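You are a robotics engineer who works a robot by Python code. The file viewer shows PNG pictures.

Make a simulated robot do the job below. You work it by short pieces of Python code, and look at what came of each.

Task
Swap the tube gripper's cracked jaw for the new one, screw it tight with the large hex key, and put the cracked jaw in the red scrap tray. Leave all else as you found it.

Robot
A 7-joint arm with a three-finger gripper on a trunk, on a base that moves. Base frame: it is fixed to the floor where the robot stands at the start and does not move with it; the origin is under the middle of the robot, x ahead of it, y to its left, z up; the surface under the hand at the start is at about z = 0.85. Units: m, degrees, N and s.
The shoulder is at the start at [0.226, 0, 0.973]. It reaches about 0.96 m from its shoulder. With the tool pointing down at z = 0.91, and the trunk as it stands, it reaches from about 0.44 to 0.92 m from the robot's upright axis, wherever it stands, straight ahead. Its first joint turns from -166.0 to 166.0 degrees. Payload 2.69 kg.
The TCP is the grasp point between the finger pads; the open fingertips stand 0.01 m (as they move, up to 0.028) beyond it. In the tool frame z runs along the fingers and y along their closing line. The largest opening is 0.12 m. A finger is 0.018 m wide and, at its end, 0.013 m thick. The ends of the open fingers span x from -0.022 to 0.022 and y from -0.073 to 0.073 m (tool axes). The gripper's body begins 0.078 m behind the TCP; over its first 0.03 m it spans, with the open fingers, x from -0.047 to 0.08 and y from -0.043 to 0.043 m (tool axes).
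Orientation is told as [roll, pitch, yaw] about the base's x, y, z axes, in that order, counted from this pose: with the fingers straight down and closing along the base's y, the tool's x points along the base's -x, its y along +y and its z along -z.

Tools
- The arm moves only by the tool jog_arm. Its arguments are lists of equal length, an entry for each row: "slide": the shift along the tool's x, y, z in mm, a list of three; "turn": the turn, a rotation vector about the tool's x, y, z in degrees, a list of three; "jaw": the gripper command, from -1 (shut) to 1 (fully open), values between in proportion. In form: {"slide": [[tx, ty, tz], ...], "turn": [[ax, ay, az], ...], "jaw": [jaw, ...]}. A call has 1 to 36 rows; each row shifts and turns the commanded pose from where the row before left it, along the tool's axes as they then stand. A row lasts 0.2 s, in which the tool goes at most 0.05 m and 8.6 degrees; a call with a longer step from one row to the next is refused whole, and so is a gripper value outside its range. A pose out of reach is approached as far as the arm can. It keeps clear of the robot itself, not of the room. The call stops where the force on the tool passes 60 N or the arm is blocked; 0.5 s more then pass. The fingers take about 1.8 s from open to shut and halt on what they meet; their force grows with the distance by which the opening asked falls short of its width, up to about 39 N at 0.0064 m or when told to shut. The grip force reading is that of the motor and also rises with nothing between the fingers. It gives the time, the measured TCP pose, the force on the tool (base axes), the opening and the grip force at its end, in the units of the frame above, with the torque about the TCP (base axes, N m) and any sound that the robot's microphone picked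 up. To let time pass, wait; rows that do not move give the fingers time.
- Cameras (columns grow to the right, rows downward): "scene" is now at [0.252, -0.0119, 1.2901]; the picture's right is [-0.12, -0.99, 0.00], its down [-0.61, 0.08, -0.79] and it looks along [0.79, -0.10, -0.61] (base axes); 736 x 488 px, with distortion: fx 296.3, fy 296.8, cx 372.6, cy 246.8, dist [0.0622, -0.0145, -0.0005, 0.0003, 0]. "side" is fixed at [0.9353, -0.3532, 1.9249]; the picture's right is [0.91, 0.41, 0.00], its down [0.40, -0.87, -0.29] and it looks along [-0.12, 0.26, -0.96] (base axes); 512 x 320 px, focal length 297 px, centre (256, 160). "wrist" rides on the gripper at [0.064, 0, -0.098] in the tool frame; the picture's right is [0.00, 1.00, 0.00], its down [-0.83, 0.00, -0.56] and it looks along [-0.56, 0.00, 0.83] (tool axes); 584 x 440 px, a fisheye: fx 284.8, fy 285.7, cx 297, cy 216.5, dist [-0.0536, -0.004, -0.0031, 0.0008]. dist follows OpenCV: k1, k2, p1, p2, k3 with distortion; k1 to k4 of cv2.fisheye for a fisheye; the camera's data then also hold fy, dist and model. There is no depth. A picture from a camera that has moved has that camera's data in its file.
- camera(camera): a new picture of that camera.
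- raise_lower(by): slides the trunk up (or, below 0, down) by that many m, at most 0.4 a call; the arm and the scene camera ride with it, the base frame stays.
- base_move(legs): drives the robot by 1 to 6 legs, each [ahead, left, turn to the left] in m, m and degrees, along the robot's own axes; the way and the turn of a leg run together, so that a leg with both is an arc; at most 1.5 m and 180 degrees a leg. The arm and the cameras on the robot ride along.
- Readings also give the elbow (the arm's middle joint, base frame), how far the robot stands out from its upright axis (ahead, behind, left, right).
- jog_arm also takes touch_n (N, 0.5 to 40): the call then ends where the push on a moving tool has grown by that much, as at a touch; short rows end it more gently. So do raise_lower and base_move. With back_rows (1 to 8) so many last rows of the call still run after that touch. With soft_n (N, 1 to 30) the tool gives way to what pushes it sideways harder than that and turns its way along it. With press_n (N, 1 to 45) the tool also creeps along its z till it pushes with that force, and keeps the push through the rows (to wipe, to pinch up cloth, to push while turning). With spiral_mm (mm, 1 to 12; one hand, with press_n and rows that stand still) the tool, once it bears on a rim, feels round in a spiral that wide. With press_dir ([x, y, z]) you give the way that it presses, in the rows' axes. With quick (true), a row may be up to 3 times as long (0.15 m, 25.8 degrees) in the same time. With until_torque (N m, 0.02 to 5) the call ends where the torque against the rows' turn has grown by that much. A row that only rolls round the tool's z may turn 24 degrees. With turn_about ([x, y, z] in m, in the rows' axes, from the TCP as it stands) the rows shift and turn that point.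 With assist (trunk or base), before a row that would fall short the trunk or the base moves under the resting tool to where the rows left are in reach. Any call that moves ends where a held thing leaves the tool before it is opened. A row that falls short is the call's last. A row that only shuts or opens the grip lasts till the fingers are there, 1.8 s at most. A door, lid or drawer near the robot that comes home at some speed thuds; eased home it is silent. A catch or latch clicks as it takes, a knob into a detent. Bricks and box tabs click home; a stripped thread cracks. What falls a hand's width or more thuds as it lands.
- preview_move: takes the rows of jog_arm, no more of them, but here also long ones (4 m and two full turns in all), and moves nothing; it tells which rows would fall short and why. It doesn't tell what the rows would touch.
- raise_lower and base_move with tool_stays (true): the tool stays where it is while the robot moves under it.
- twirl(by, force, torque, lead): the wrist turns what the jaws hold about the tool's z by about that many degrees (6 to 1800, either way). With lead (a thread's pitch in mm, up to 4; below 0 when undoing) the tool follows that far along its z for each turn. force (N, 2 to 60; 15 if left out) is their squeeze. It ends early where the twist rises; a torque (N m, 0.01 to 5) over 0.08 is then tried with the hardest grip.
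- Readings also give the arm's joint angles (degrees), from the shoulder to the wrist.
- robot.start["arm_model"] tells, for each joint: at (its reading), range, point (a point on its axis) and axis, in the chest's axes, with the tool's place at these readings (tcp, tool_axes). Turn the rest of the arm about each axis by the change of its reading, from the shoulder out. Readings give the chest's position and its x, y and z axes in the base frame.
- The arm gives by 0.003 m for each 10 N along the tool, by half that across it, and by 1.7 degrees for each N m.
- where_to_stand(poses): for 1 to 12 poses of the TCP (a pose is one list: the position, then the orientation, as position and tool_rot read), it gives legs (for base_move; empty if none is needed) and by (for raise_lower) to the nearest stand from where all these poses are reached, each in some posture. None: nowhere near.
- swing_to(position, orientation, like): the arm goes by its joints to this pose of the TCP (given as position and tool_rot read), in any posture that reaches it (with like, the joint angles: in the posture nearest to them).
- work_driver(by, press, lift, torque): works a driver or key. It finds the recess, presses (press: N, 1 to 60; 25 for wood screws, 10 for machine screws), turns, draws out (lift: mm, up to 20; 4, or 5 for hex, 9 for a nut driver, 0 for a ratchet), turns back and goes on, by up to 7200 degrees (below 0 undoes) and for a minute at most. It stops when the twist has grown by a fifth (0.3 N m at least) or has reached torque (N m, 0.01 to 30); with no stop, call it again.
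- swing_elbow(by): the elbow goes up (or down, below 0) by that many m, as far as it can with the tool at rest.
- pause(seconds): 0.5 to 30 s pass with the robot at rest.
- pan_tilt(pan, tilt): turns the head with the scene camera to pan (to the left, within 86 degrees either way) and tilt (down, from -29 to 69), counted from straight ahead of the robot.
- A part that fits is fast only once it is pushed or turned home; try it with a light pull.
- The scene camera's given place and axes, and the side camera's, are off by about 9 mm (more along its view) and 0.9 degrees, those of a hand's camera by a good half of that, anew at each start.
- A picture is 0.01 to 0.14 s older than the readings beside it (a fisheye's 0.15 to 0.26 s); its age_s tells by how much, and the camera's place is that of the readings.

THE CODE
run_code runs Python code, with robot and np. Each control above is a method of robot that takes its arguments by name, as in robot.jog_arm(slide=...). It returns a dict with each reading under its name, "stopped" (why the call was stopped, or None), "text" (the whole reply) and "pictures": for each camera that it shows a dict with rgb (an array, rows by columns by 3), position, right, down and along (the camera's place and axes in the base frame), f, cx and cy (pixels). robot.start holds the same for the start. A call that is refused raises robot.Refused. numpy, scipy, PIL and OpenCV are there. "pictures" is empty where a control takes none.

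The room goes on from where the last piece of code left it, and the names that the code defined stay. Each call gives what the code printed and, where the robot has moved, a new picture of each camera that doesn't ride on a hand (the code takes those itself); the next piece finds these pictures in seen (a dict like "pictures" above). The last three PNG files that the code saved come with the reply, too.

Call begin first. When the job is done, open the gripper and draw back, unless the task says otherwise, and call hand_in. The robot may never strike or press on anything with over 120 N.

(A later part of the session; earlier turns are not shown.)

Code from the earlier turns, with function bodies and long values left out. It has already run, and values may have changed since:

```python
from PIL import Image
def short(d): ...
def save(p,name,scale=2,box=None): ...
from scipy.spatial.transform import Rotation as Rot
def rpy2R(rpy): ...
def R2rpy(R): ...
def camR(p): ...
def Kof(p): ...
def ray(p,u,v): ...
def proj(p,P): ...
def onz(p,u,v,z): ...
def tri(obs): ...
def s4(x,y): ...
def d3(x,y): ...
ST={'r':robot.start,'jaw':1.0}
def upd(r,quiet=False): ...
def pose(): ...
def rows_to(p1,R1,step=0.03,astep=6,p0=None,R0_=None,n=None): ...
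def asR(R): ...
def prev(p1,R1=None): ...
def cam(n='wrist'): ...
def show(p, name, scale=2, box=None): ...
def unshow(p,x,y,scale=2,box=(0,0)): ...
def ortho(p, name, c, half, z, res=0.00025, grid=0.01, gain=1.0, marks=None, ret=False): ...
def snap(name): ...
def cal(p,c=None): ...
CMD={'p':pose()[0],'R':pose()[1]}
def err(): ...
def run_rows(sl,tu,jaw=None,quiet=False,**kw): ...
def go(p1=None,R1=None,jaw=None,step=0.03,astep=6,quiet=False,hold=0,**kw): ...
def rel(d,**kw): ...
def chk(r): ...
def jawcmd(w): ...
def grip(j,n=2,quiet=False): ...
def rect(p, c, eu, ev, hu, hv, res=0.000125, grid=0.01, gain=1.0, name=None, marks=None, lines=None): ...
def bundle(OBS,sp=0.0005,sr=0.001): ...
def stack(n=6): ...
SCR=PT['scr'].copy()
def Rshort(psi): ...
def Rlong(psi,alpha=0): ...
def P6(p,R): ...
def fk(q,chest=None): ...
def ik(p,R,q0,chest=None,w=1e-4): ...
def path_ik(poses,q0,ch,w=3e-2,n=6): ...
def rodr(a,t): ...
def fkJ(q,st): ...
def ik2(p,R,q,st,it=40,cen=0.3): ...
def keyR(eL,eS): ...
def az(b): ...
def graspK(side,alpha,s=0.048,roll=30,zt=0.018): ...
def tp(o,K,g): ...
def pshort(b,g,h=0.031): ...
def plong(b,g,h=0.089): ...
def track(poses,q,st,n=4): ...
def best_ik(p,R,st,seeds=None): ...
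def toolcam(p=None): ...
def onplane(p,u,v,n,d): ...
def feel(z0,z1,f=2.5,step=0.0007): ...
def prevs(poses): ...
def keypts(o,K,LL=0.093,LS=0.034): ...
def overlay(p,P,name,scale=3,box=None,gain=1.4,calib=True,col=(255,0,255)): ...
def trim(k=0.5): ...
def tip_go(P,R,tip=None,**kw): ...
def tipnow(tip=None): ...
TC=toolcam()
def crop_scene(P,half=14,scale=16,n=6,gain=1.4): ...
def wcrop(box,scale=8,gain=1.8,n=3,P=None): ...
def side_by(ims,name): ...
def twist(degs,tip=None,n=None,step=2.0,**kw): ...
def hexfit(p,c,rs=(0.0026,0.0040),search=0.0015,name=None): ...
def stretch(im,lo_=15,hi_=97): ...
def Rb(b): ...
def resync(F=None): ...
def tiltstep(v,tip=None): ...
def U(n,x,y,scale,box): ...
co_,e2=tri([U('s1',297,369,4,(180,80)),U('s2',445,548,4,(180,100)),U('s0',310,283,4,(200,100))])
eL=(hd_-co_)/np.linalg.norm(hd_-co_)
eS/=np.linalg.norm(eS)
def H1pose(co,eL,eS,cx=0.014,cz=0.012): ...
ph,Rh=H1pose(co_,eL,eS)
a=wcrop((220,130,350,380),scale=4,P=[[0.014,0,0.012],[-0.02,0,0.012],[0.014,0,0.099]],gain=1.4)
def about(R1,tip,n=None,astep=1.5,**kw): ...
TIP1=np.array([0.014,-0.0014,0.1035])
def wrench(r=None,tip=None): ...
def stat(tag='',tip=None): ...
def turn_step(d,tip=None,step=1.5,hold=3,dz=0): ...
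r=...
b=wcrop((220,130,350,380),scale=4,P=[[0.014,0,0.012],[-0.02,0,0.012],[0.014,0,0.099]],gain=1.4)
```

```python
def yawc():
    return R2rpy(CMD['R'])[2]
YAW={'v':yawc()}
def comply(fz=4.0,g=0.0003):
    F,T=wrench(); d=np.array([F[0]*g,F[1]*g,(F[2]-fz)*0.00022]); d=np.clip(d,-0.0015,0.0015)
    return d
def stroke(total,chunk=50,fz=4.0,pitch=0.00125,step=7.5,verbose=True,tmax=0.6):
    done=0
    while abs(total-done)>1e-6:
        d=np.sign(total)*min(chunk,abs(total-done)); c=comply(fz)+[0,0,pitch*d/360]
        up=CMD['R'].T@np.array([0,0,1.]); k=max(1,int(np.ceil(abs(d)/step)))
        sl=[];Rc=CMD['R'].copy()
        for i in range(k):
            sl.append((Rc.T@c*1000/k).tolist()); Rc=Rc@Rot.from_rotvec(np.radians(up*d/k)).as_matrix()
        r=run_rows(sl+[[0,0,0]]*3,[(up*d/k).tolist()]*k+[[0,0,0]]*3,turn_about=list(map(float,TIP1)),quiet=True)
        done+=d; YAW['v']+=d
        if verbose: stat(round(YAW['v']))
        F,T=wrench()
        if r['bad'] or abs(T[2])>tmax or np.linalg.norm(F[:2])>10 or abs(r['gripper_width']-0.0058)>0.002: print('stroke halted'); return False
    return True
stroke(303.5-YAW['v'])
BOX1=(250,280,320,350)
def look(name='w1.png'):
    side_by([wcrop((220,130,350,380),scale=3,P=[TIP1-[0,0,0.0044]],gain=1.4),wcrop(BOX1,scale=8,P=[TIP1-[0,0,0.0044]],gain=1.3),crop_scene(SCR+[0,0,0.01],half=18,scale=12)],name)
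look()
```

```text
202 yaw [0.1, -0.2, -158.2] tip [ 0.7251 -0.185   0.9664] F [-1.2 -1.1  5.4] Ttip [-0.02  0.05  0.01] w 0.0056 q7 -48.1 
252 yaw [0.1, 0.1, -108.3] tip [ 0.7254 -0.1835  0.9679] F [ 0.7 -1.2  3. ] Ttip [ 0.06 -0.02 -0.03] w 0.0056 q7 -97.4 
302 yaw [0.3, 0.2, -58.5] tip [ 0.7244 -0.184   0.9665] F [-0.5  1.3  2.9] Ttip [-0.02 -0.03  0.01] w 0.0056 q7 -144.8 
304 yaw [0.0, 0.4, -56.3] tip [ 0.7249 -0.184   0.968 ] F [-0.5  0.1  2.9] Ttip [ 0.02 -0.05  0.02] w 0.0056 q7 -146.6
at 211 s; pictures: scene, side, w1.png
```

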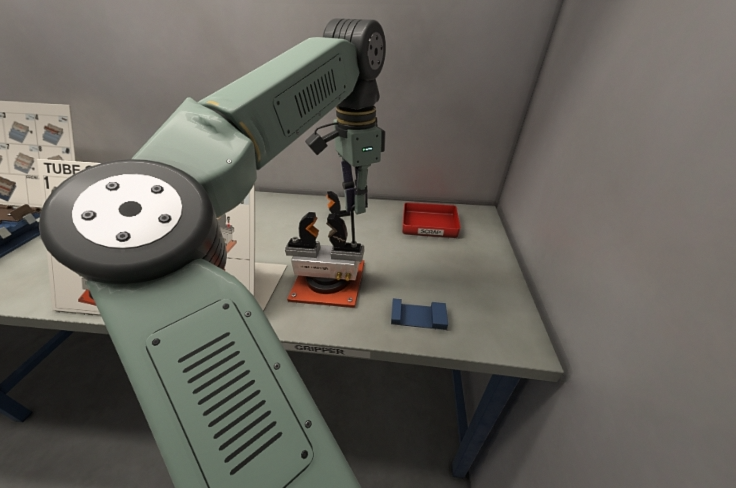

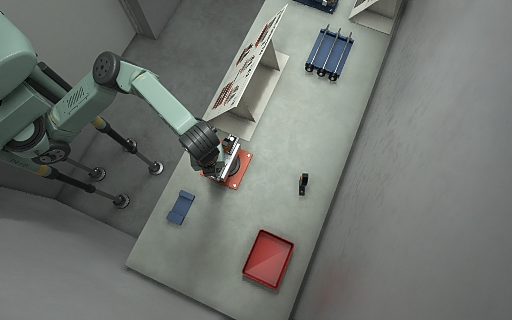

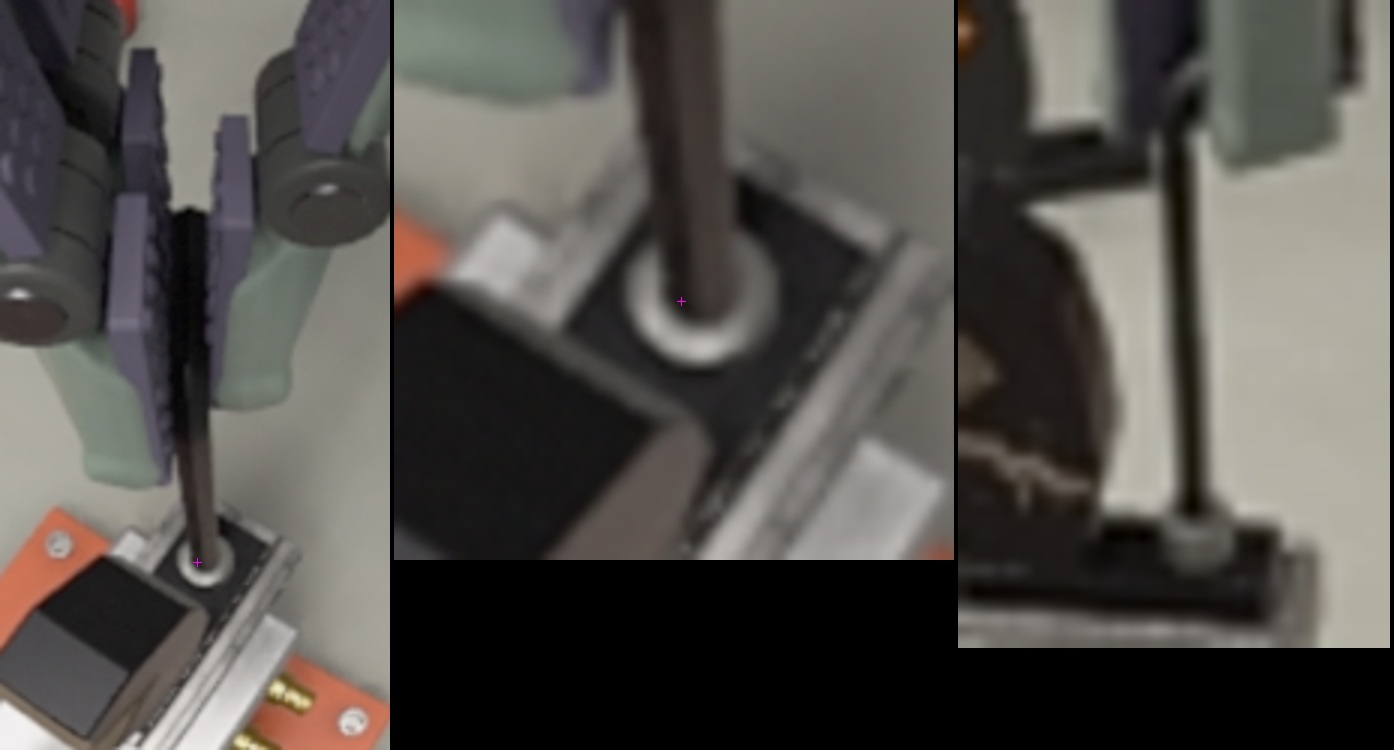

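```python
turn_step(-3.5); YAW['v']-=3.5
END=(CMD['p']+CMD['R']@TIP1).copy(); print(END)
r=rel([0,0,0.009],step=0.002,hold=2); stat()
a=wcrop(BOX1,scale=8,P=[TIP1],gain=1.3)
def wind(d,step=8.0):
    up=CMD['R'].T@np.array([0,0,1.]); k=int(np.ceil(abs(d)/step)); 
    while k>0:
        n=min(k,36); dd=d*n/k
        r=chk(run_rows([[0,0,0]]*n,[(up*dd/n).tolist()]*n,turn_about=list(map(float,TIP1)),quiet=True)); YAW['v']+=dd; d-=dd;k-=n
    return r
wind(-300); upd(robot.pause(seconds=0.5),True); stat()
b=wcrop(BOX1,scale=8,P=[TIP1],gain=1.3)
side_by([a,b,crop_scene(SCR+[0,0,0.01],half=18,scale=12)],'w1.png')
```

```text
[ 0.7251 -0.184   0.965 ]
t 214.1 pos [0.7339, -0.1975, 1.078] rot [0.0, 0.1, -60.2] F [-0.2, 0.6, 0.5] T [0.01, -0.05, 0.02] w 0.0056 g 38.1  
    err [ 0.6 -2.1  0.5] [ 0.09  0.05 -0.2 ] elbow [0.4124, -0.0859, 1.1918] q [-73.8, 115.8, 77.8, 74.4, 67.4, 107.5, -144.2]
 yaw [0.0, 0.1, -60.2] tip [ 0.7256 -0.1859  0.9745] F [ 0.   0.2 -0.2] Ttip [-0.01 -0.05  0.02] w 0.0056 q7 -144.2 
 yaw [0.0, 0.2, 0.3] tip [ 0.7231 -0.1829  0.9739] F [ 0.2 -0.5  0. ] Ttip [0.08 0.01 0.  ] w 0.0056 q7 155.8
at 223 s; pictures: scene, side, w1.png
```

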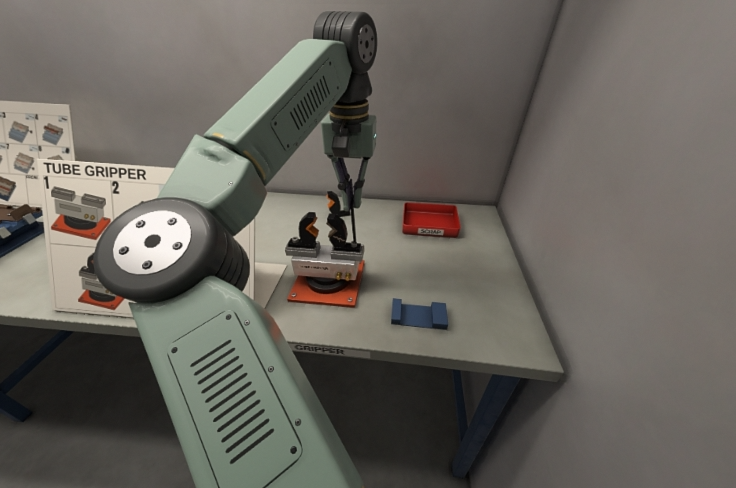

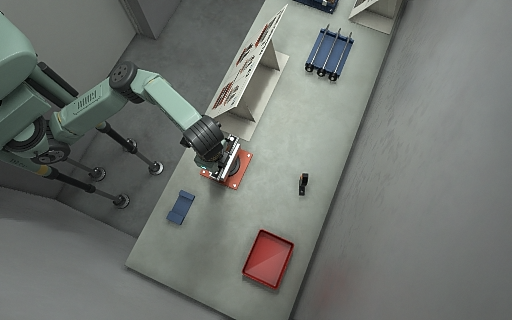

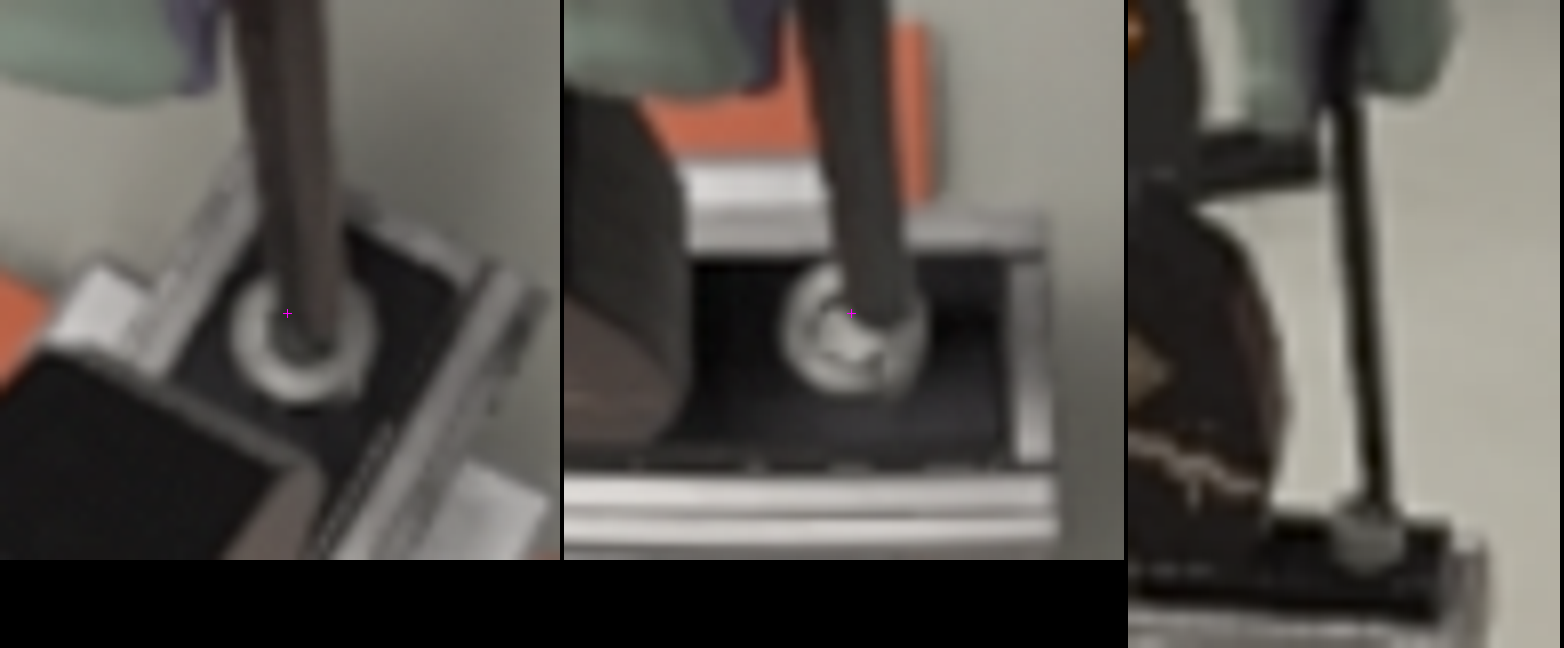

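```python
def tpt(x,y,z,box=BOX1,scale=8): return onplane(*unshow(TC,x,y,scale,box),[0,0,1],z)
t=tpt(319,302,0.1035); h=tpt(291,330,0.1060); print(t,h)
TIP1=t.copy()
d=h-t; d[2]=0
rel(CMD['R']@d,hold=2,quiet=True)
a=wcrop(BOX1,scale=8,P=[TIP1],gain=1.3)
r=rel([0,0,-0.009],step=0.0007,touch_n=3,quiet=True); stat()
b=wcrop(BOX1,scale=8,P=[TIP1],gain=1.3)
side_by([a,b,crop_scene(SCR+[0,0,0.01],half=18,scale=12)],'w1.png')
```

```text
[ 0.0129 -0.0043  0.1035] [ 0.015  -0.0018  0.106 ]
 yaw [0.1, 0.1, 0.2] tip [ 0.7231 -0.1832  0.9667] F [1.5 1.3 2. ] Ttip [-0.1   0.08  0.02] w 0.0056 q7 155.5
at 227 s; pictures: scene, side, w1.png
```

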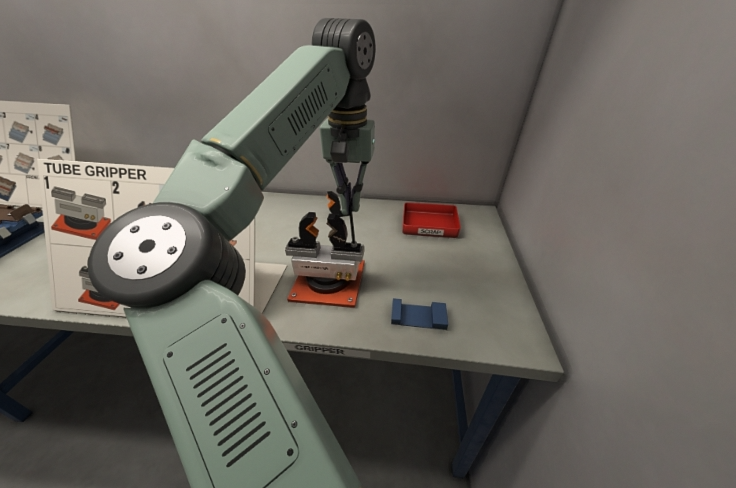

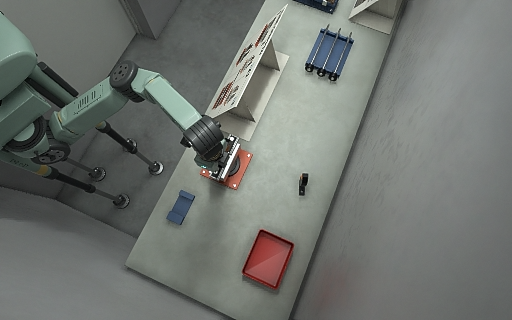

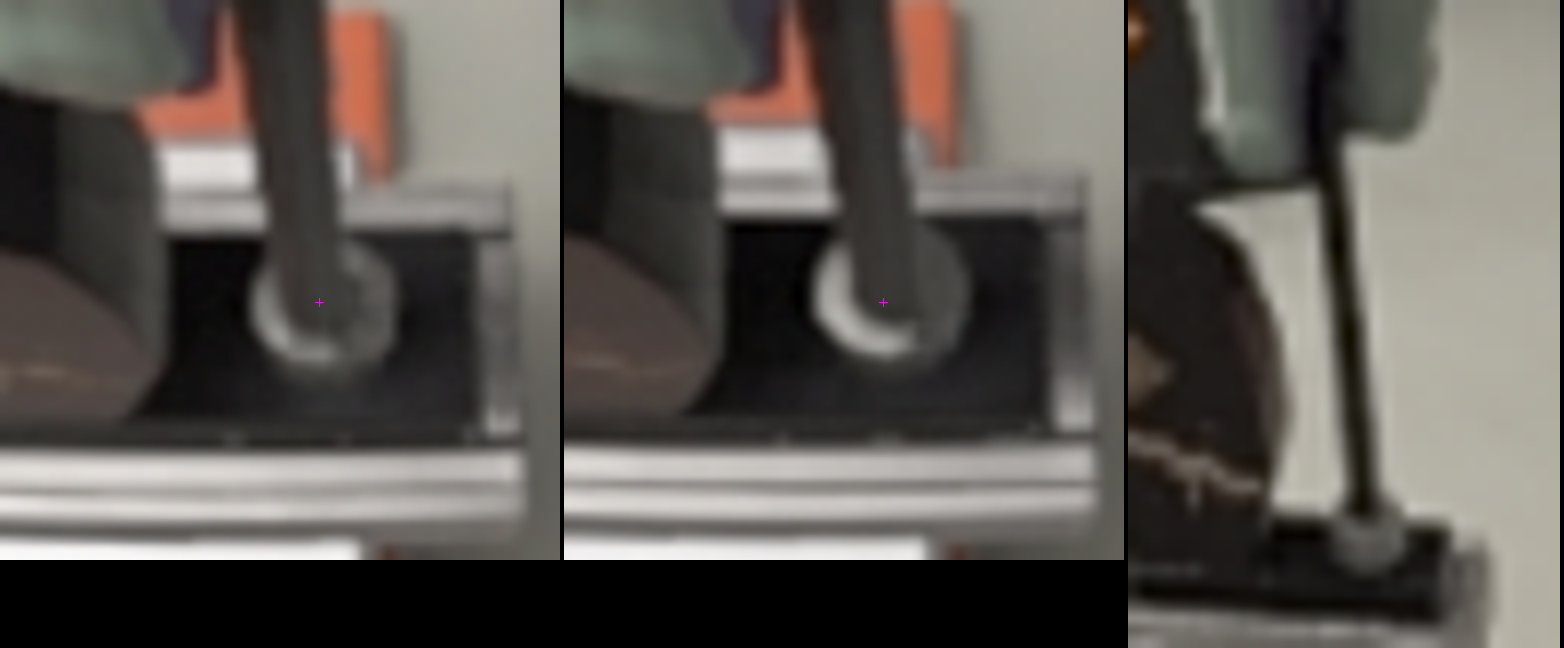

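```python
F,T=wrench(); Ptip=CMD['p']+CMD['R']@np.array([0.0138,-0.0048,0.1035])+F*[0.0003,0.0003,0.0003]; print(Ptip)
grip(jawcmd(0.022),3); upd(robot.pause(seconds=1.0),True)
def leanK(b,lean=4.5):
    eL=-(np.cos(np.radians(lean))*np.array([0,0,1.])+np.sin(np.radians(lean))*az(b)); eS=az(b)-eL*(az(b)@eL); return eL,eS/np.linalg.norm(eS)
LL=0.0913
eL,eS=leanK(0); ph,Rh=H1pose(Ptip-LL*eL,eL,eS,cx=0.007,cz=0.012)
a=wcrop((220,130,350,380),scale=4,P=[[0.014,0,0.012],[-0.02,0,0.012],[0.014,0,0.099]],gain=1.4)
r=go(ph,Rh,step=0.002,astep=1,hold=2)
b=wcrop((220,130,350,380),scale=4,P=[[0.007,0,0.012],[-0.027,0,0.012],[0.007,0,0.099]],gain=1.4)
side_by([a,b,crop_scene(SCR+[0,0,0.02],half=26,scale=10)],'w1.png')
```

```text
[ 0.7237 -0.1845  0.9656]
t 227.8 pos [0.7376, -0.1796, 1.0699] rot [0.1, 0.1, 0.2] F [-0.4, -0.7, -0.3] T [0.02, 0.02, -0.02] w 0.0219 g 0.1  
t 230.3 pos [0.7371, -0.1849, 1.068] rot [-0.2, 4.6, 0.1] F [-0.7, 0.2, 0.7] T [0.03, 0.03, -0.01] w 0.0219 g 0.0  
    err [-1.7 -0.4  0. ] [-0.2   0.1   0.12] elbow [0.4371, -0.0926, 1.1625] q [-69.7, 110.7, 74.3, 68.4, 73.3, 115.6, 157.3]
at 230 s; pictures: scene, side, w1.png
```

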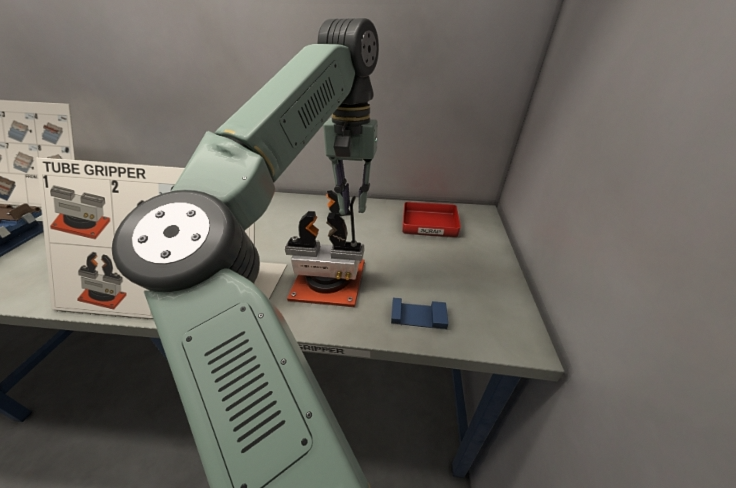

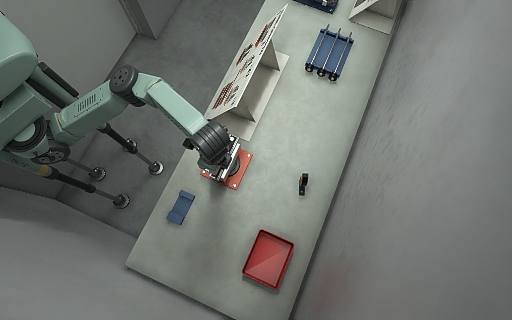

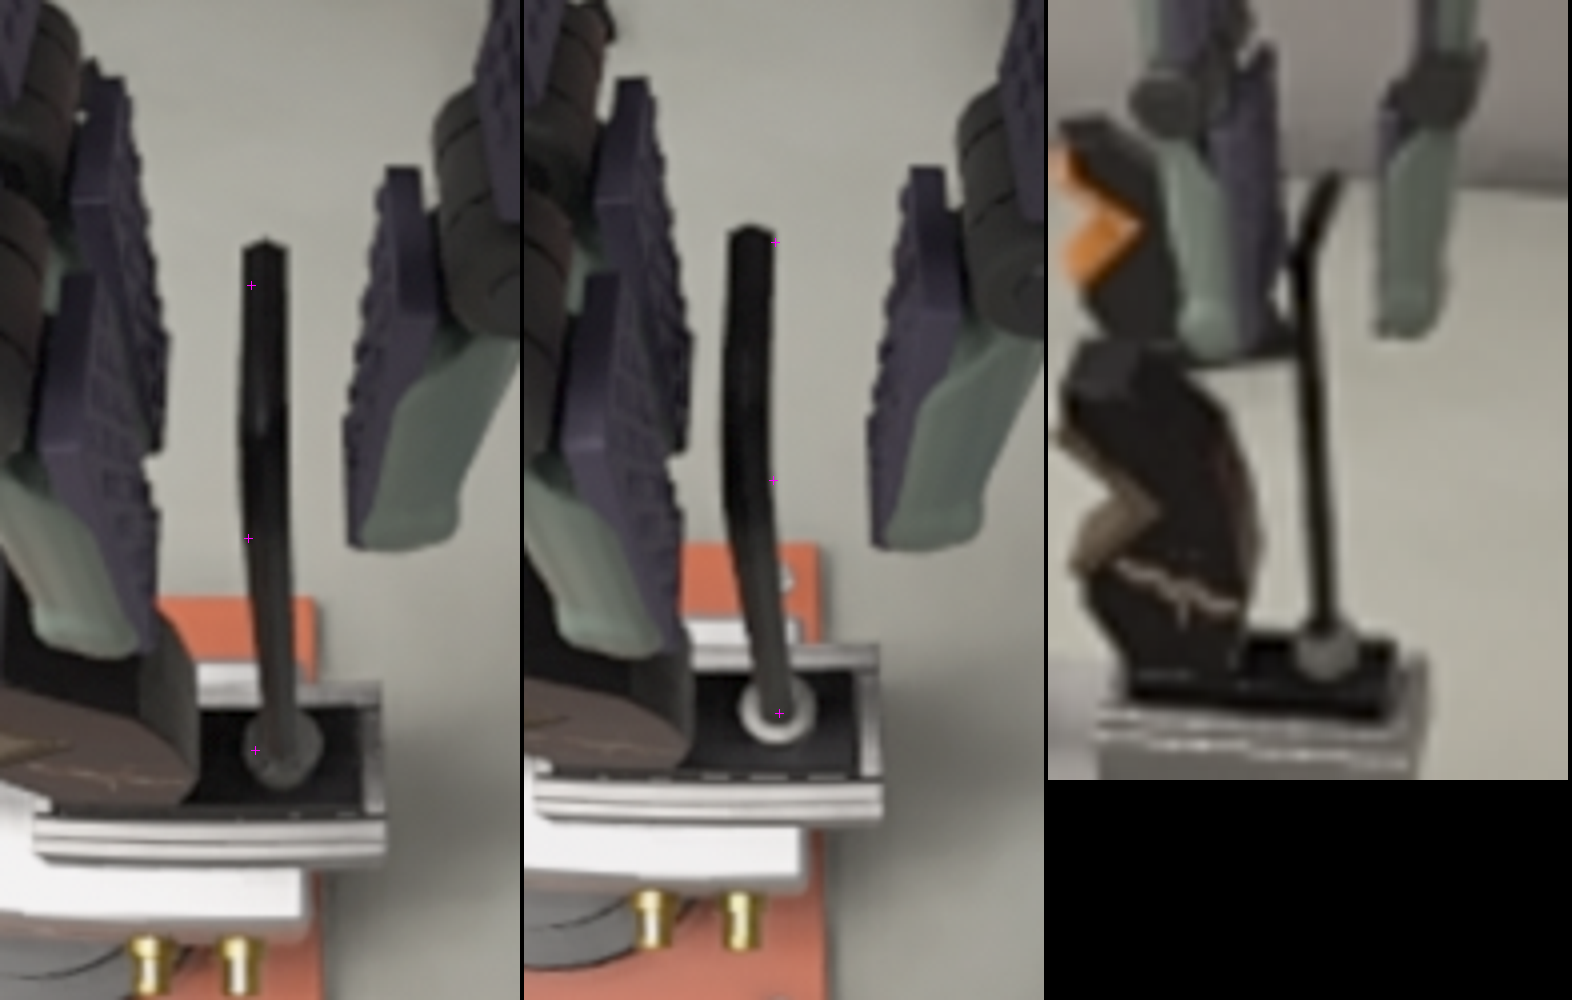

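```python
grip(jawcmd(0.010),2); grip(-1,4)
TIP1=np.array([0.007,-0.0005,0.1035])
about(rpy2R([0,0,0]),TIP1); stat(); YAW['v']=0
rel(comply(),hold=4,quiet=True); stat()
look()
```

```text
t 231.3 pos [0.7371, -0.185, 1.068] rot [-0.2, 4.6, 0.1] F [-0.3, -0.4, 0.2] T [0.02, -0.04, 0.01] w 0.0097 g 0.0  
t 233.1 pos [0.737, -0.185, 1.0679] rot [-0.2, 4.6, 0.1] F [-1.1, 0.2, 0.0] T [0.02, 0.02, -0.01] w 0.006 g 38.3  
t 234.3 pos [0.7306, -0.1841, 1.0697] rot [-0.1, 0.2, 0.2] F [-0.8, 0.8, -0.6] T [-0.01, 0.1, 0.02] w 0.006 g 37.9  
 yaw [-0.1, 0.2, 0.2] tip [ 0.7232 -0.1848  0.9662] F [-0.5 -0.1  0.3] Ttip [0.   0.04 0.02] w 0.006 q7 154.9 
 yaw [-0.1, 0.2, 0.2] tip [ 0.7232 -0.1848  0.9661] F [-0.7 -0.1 -0.1] Ttip [ 0.01 -0.04  0.03] w 0.006 q7 154.9
at 235 s; pictures: scene, side, w1.png
```

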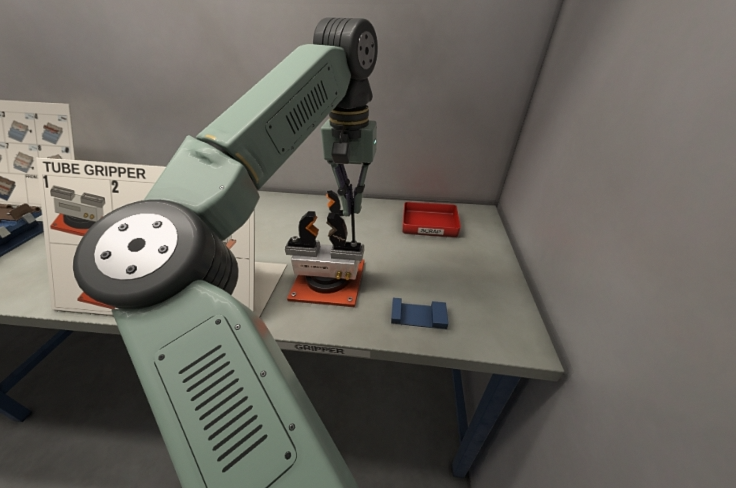

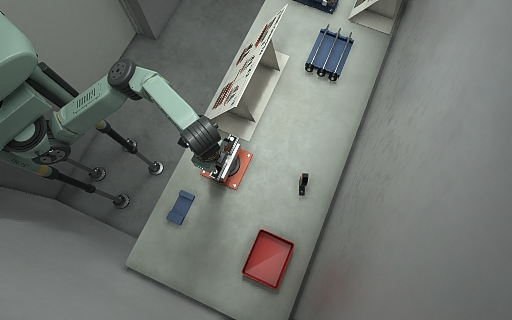

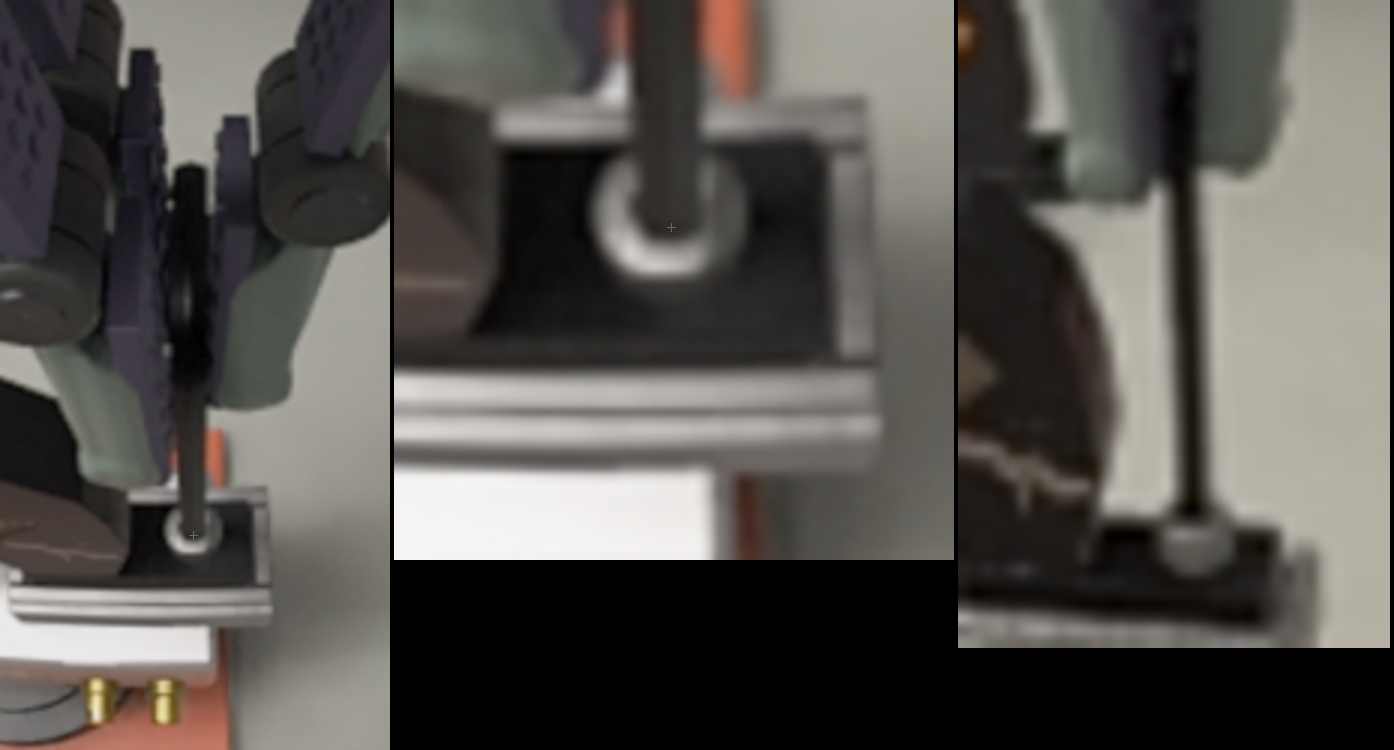

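```python
TIP1=np.array([0.0057,-0.0002,0.1032])
def ctip(): return CMD['p']+CMD['R']@TIP1
rel(comply(),hold=4,quiet=True); stat()
START=ctip().copy(); print(START)
TURNED=173
ok=stroke(304,chunk=51)
TURNED+=300
turn_step(-4); YAW['v']-=4; END=ctip().copy(); print(END)
def reinsert(xy,zin,back,pic=False,lift=0.009):
    # lift, wind back, go down again ; zin: commanded tip height when seated with ~4 N
    p=ctip(); chk(rel([0,0,zin+lift-p[2]],step=0.002,quiet=True))
    wind(back)
    chk(tip_go([xy[0],xy[1],zin+lift-0.001],CMD['R'],tip=TIP1,hold=2,quiet=True))
    a=wcrop(BOX1,scale=8,P=[TIP1],gain=1.3) if pic else None
    z0=ctip()[2]; 
    r=tip_go([xy[0],xy[1],zin],CMD['R'],tip=TIP1,step=0.001,hold=3,quiet=True); stat('in?')
    return a
a=reinsert(START[:2],END[2],-300,pic=True)
side_by([a,wcrop(BOX1,scale=8,P=[TIP1],gain=1.3),crop_scene(SCR+[0,0,0.01],half=18,scale=12)],'w1.png')
```

```text
yaw [-0.1, 0.1, 0.2] tip [ 0.7245 -0.1845  0.9661] F [-0.4 -0.3  1.7] Ttip [ 0.04 -0.03  0.03] w 0.006 q7 154.8 
[ 0.7246 -0.1847  0.9639]
51 yaw [-0.2, -0.1, 51.3] tip [ 0.7237 -0.1859  0.9659] F [1.3 1.1 4.7] Ttip [-0.02  0.05 -0.04] w 0.006 q7 104.9 
102 yaw [0.0, -0.3, 102.5] tip [ 0.725  -0.1847  0.9659] F [-0.5  2.1  4.8] Ttip [-0.04 -0.02 -0.02] w 0.006 q7 54.4 
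153 yaw [0.0, 0.0, 153.4] tip [ 0.7239 -0.1844  0.9657] F [-0.1  0.1  4.9] Ttip [ 0.05 -0.   -0.  ] w 0.006 q7 2.3 
204 yaw [0.0, -0.3, -155.7] tip [ 0.7234 -0.1849  0.9664] F [-0.8  0.   3.3] Ttip [-0.01  0.04 -0.  ] w 0.006 q7 -49.1 
255 yaw [-0.1, -0.1, -104.4] tip [ 0.7237 -0.1849  0.9672] F [-1.6 -0.2  4.9] Ttip [-0.03 -0.03 -0.02] w 0.006 q7 -100.2 
304 yaw [0.0, -0.1, -55.5] tip [ 0.7248 -0.1844  0.9669] F [ 1.3 -1.2  3.4] Ttip [ 0.09  0.   -0.01] w 0.006 q7 -148.4 
[ 0.724  -0.1839  0.965 ]
in? yaw [0.0, 0.2, 0.6] tip [ 0.7234 -0.1841  0.9668] F [ 0.4 -0.2  1.9] Ttip [-0.    0.02 -0.04] w 0.006 q7 153.9
at 263 s; pictures: scene, side, w1.png
```

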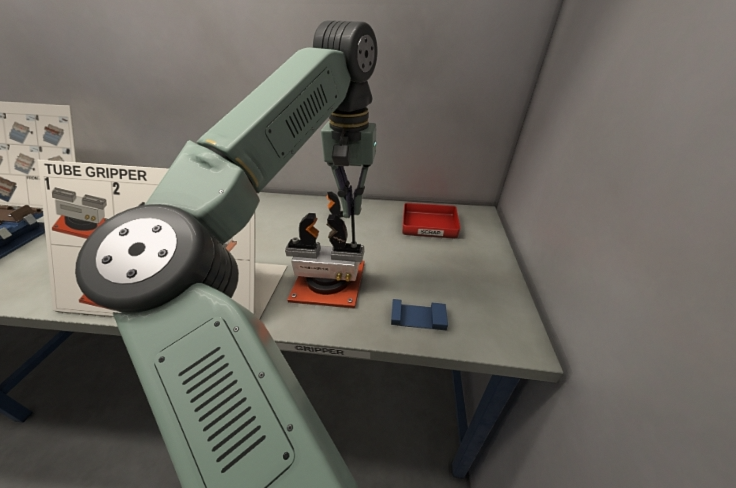

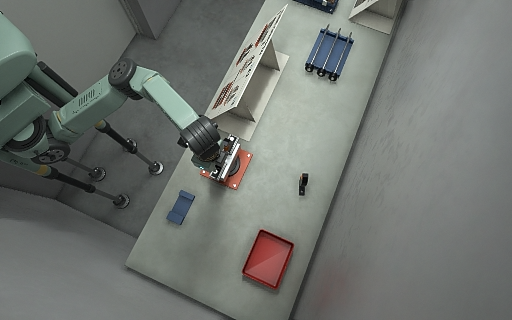

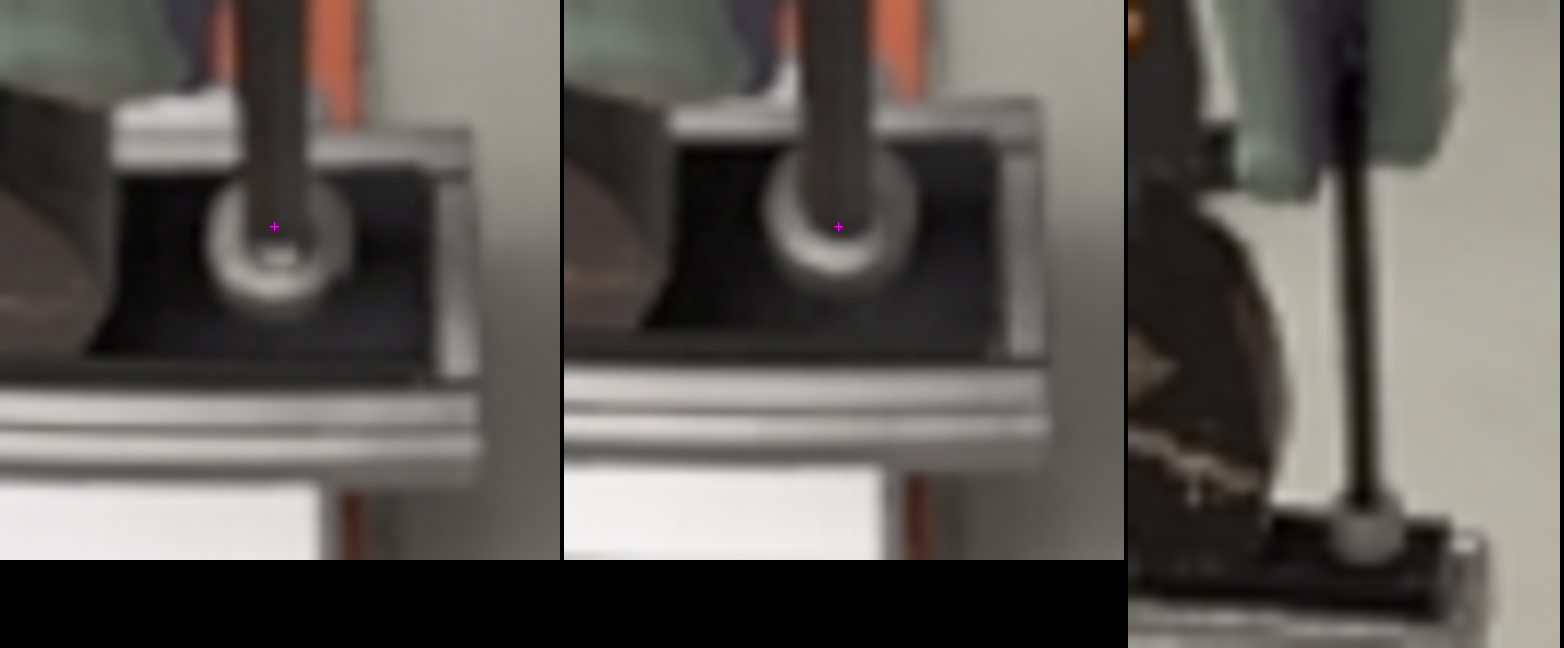

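```python
LOG=[]
def cycle(sign=1,fz=3.0):
    global TURNED,END
    if not stroke(sign*304,chunk=61,fz=fz,verbose=False): stat('halt'); return False
    TURNED+=300*sign
    turn_step(-4*sign); YAW['v']-=4*sign; END=ctip().copy(); F,T=wrench()
    zs=END[2]+0.0003*F[2]; LOG.append((TURNED,zs)); print(TURNED,'seat z',round(zs,4),'F',F.round(1),'T',T.round(2))
    reinsert(START[:2],zs-0.0003*fz,-300*sign)
    F,T=wrench()
    if F[2]>8: print('not in'); return False
    return True
for i in range(4):
    if not cycle(): break
look()
```

```text
773 seat z 0.9667 F [0.1 0.3 3.6] T [-0.01 -0.    0.01]
in? yaw [0.1, -0.4, 0.8] tip [ 0.7249 -0.1861  0.9727] F [ 1.1  0.2 12.4] Ttip [ 0.   -0.02  0.  ] w 0.006 q7 153.9 
not in
at 290 s; pictures: scene, side, w1.png
```

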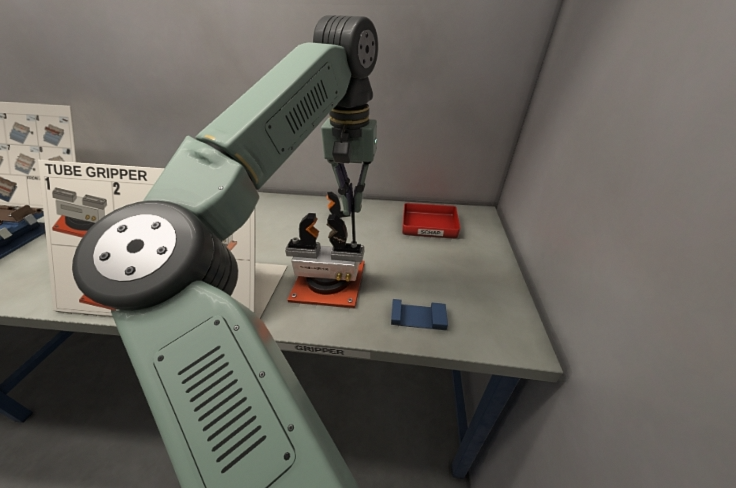

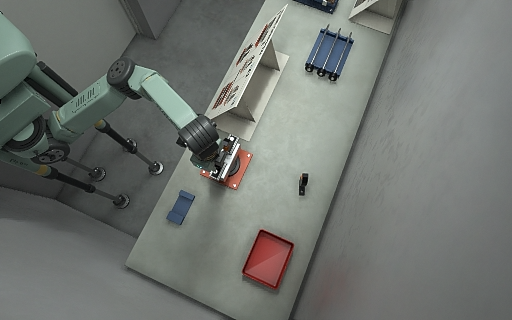

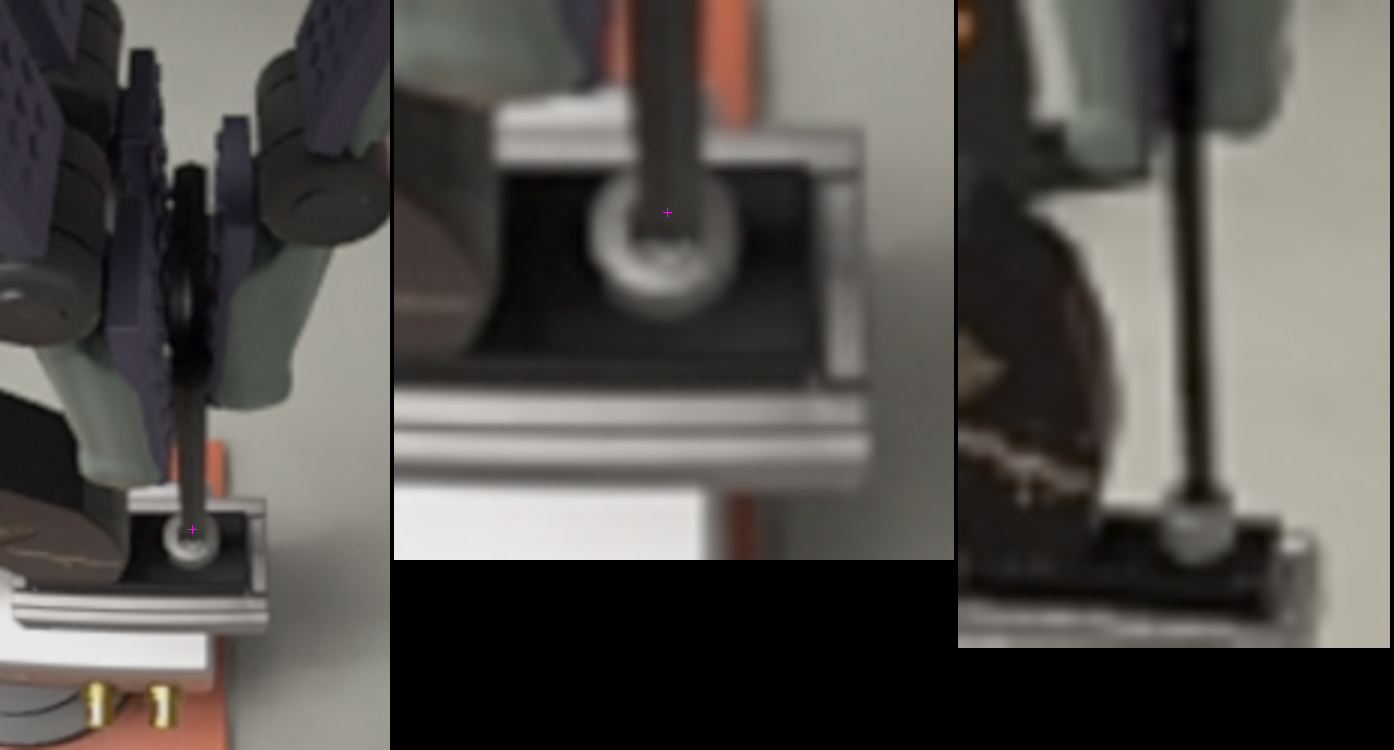

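```python
def wiggle(c,z,rmax=0.0016,tw=4.0,loops=3,n=30,tip=None):
    tip=TIP1 if tip is None else tip
    Ra=CMD['R'].copy(); p=CMD['p']+Ra@tip; Rc=Ra.copy(); sl=[];tu=[]; a0=0
    for i in range(n+1):
        t=(i+1)/n; rr=rmax*(0.35+0.65*t); ph=2*np.pi*loops*t
        q=np.array([c[0]+rr*np.cos(ph),c[1]+rr*np.sin(ph),z]); a=tw*np.sin(2*np.pi*t*2.3)
        if i==n: q=np.array([c[0],c[1],z]); a=0
        up=Rc.T@np.array([0,0,1.]); sl.append((Rc.T@(q-p)*1000).tolist()); tu.append((up*(a-a0)).tolist())
        Rc=Rc@Rot.from_rotvec(np.radians(up*(a-a0))).as_matrix(); p=q; a0=a
    return run_rows(sl+[[0,0,0]]*3,tu+[[0,0,0]]*3,turn_about=list(map(float,tip)),quiet=True)
def seat(xy,zs,fz=3.0,tries=3):
    # zs: commanded tip height at which the seated key just bears
    tip_go([xy[0],xy[1],zs+0.0018],CMD['R'],tip=TIP1,step=0.0012,hold=3,quiet=True)
    for k in range(tries):
        F,T=wrench()
        if F[2]<2.5: break
        wiggle(xy,zs+0.0018,rmax=0.0014+0.0005*k,tw=4+4*k); print('   wiggled',F.round(1),'->',wrench()[0].round(1))
    F,T=wrench()
    if F[2]>=2.5: stat('not in'); return False
    tip_go([xy[0],xy[1],zs-0.0003*fz],CMD['R'],tip=TIP1,step=0.001,hold=3,quiet=True); stat('in')
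    return wrench()[0][2]<8
def cycle(sign=1,fz=3.0):
    global TURNED,END
    if not stroke(sign*304,chunk=61,fz=fz,verbose=False): stat('halt'); return False
    TURNED+=300*sign
    turn_step(-4*sign); YAW['v']-=4*sign; END=ctip().copy(); F,T=wrench()
    zs=END[2]+0.0003*F[2]; LOG.append((TURNED,zs)); print(TURNED,'seat z',round(zs,4),'F',F.round(1),'T',T.round(2))
    chk(rel([0,0,zs+0.008-END[2]],step=0.002,quiet=True)); wind(-300*sign)
    chk(tip_go([START[0],START[1],zs+0.007],CMD['R'],tip=TIP1,hold=1,quiet=True))
    return seat(START,zs,fz)
START[:2]+=[-0.0003,0.0002]
rel([0,0,0.003],quiet=True)
ok=seat(START,LOG[-1][1])
for i in range(3):
    if not ok: break
    ok=cycle()
look()
```

```text
wiggled [0.6 0.3 5.9] -> [-0.2 -0.3 -0.4]
in yaw [0.2, 0.1, 0.8] tip [ 0.7234 -0.185   0.9674] F [0.1 0.7 1.9] Ttip [0.03 0.   0.02] w 0.006 q7 153.6 
1073 seat z 0.9678 F [0.4 1.4 4.8] T [-0.02  0.05  0.02]
   wiggled [0.8 0.8 6.3] -> [-1.1 -0.   6.6]
   wiggled [-1.1 -0.   6.6] -> [ 1.2 -0.   4.8]
Traceback (most recent call last):
  File "code55", line 31, in cycle
    return seat(START,zs,fz)
  File "code55", line 18, in seat
    wiggle(xy,zs+0.0018,rmax=0.0014+0.0005*k,tw=4+4*k); print('   wiggled',F.round(1),'->',wrench()[0].round(1))
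    ~~~~~~^^^^^^^^^^^^^^^^^^^^^^^^^^^^^^^^^^^^^^^^^^^^
  File "code55", line 11, in wiggle
    return run_rows(sl+[[0,0,0]]*3,tu+[[0,0,0]]*3,turn_about=list(map(float,tip)),quiet=True)
  File "code9", line 9, in run_rows
    r=robot.jog_arm(slide=sl,turn=tu,jaw=jaw,**kw); upd(r,quiet); ST['jaw']=jaw[-1]
Refused: row 31 steps farther than a row can; nothing moved
at 339 s; pictures: scene, side
```

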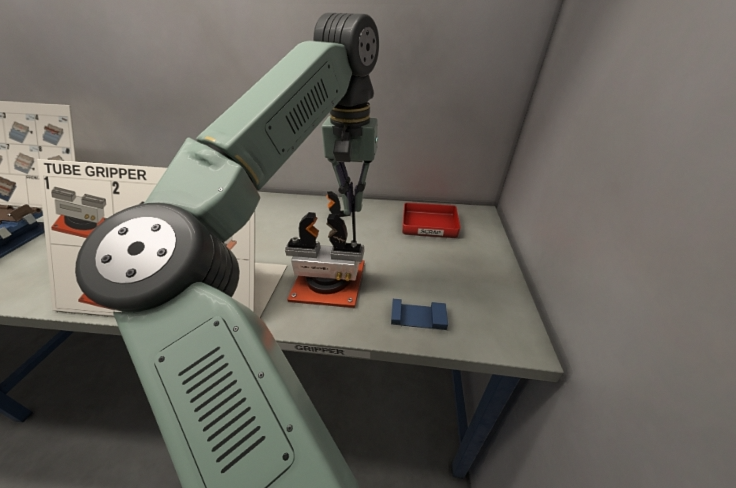

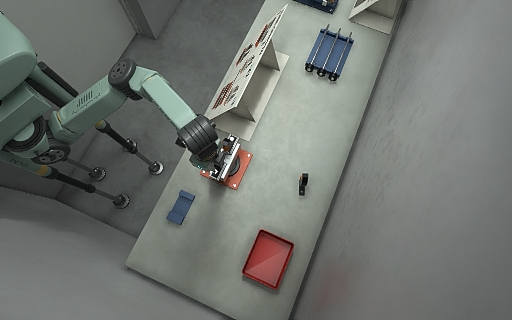

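```python
a=wcrop(BOX1,scale=8,P=[TIP1],gain=1.3)
rel([0,0,0.010],step=0.003,quiet=True,hold=2); stat()
b=wcrop(BOX1,scale=8,P=[TIP1],gain=1.3)
rel([0.004,-0.012,0.0],step=0.004,quiet=True,hold=2); stat()
c=wcrop((230,280,300,350),scale=8,gain=1.0,n=6)
side_by([a,b,c],'w1.png')
```

```text
yaw [0.2, 0.0, 1.1] tip [ 0.7229 -0.1865  0.9819] F [ 0.2  0.1 -0.1] Ttip [-0.    0.    0.01] w 0.006 q7 153.5 
 yaw [0.2, -0.1, 1.1] tip [ 0.7274 -0.197   0.9808] F [ 0.1 -0.4 -0.2] Ttip [ 0.05 -0.    0.01] w 0.006 q7 152.4
at 341 s; pictures: scene, side, w1.png
```

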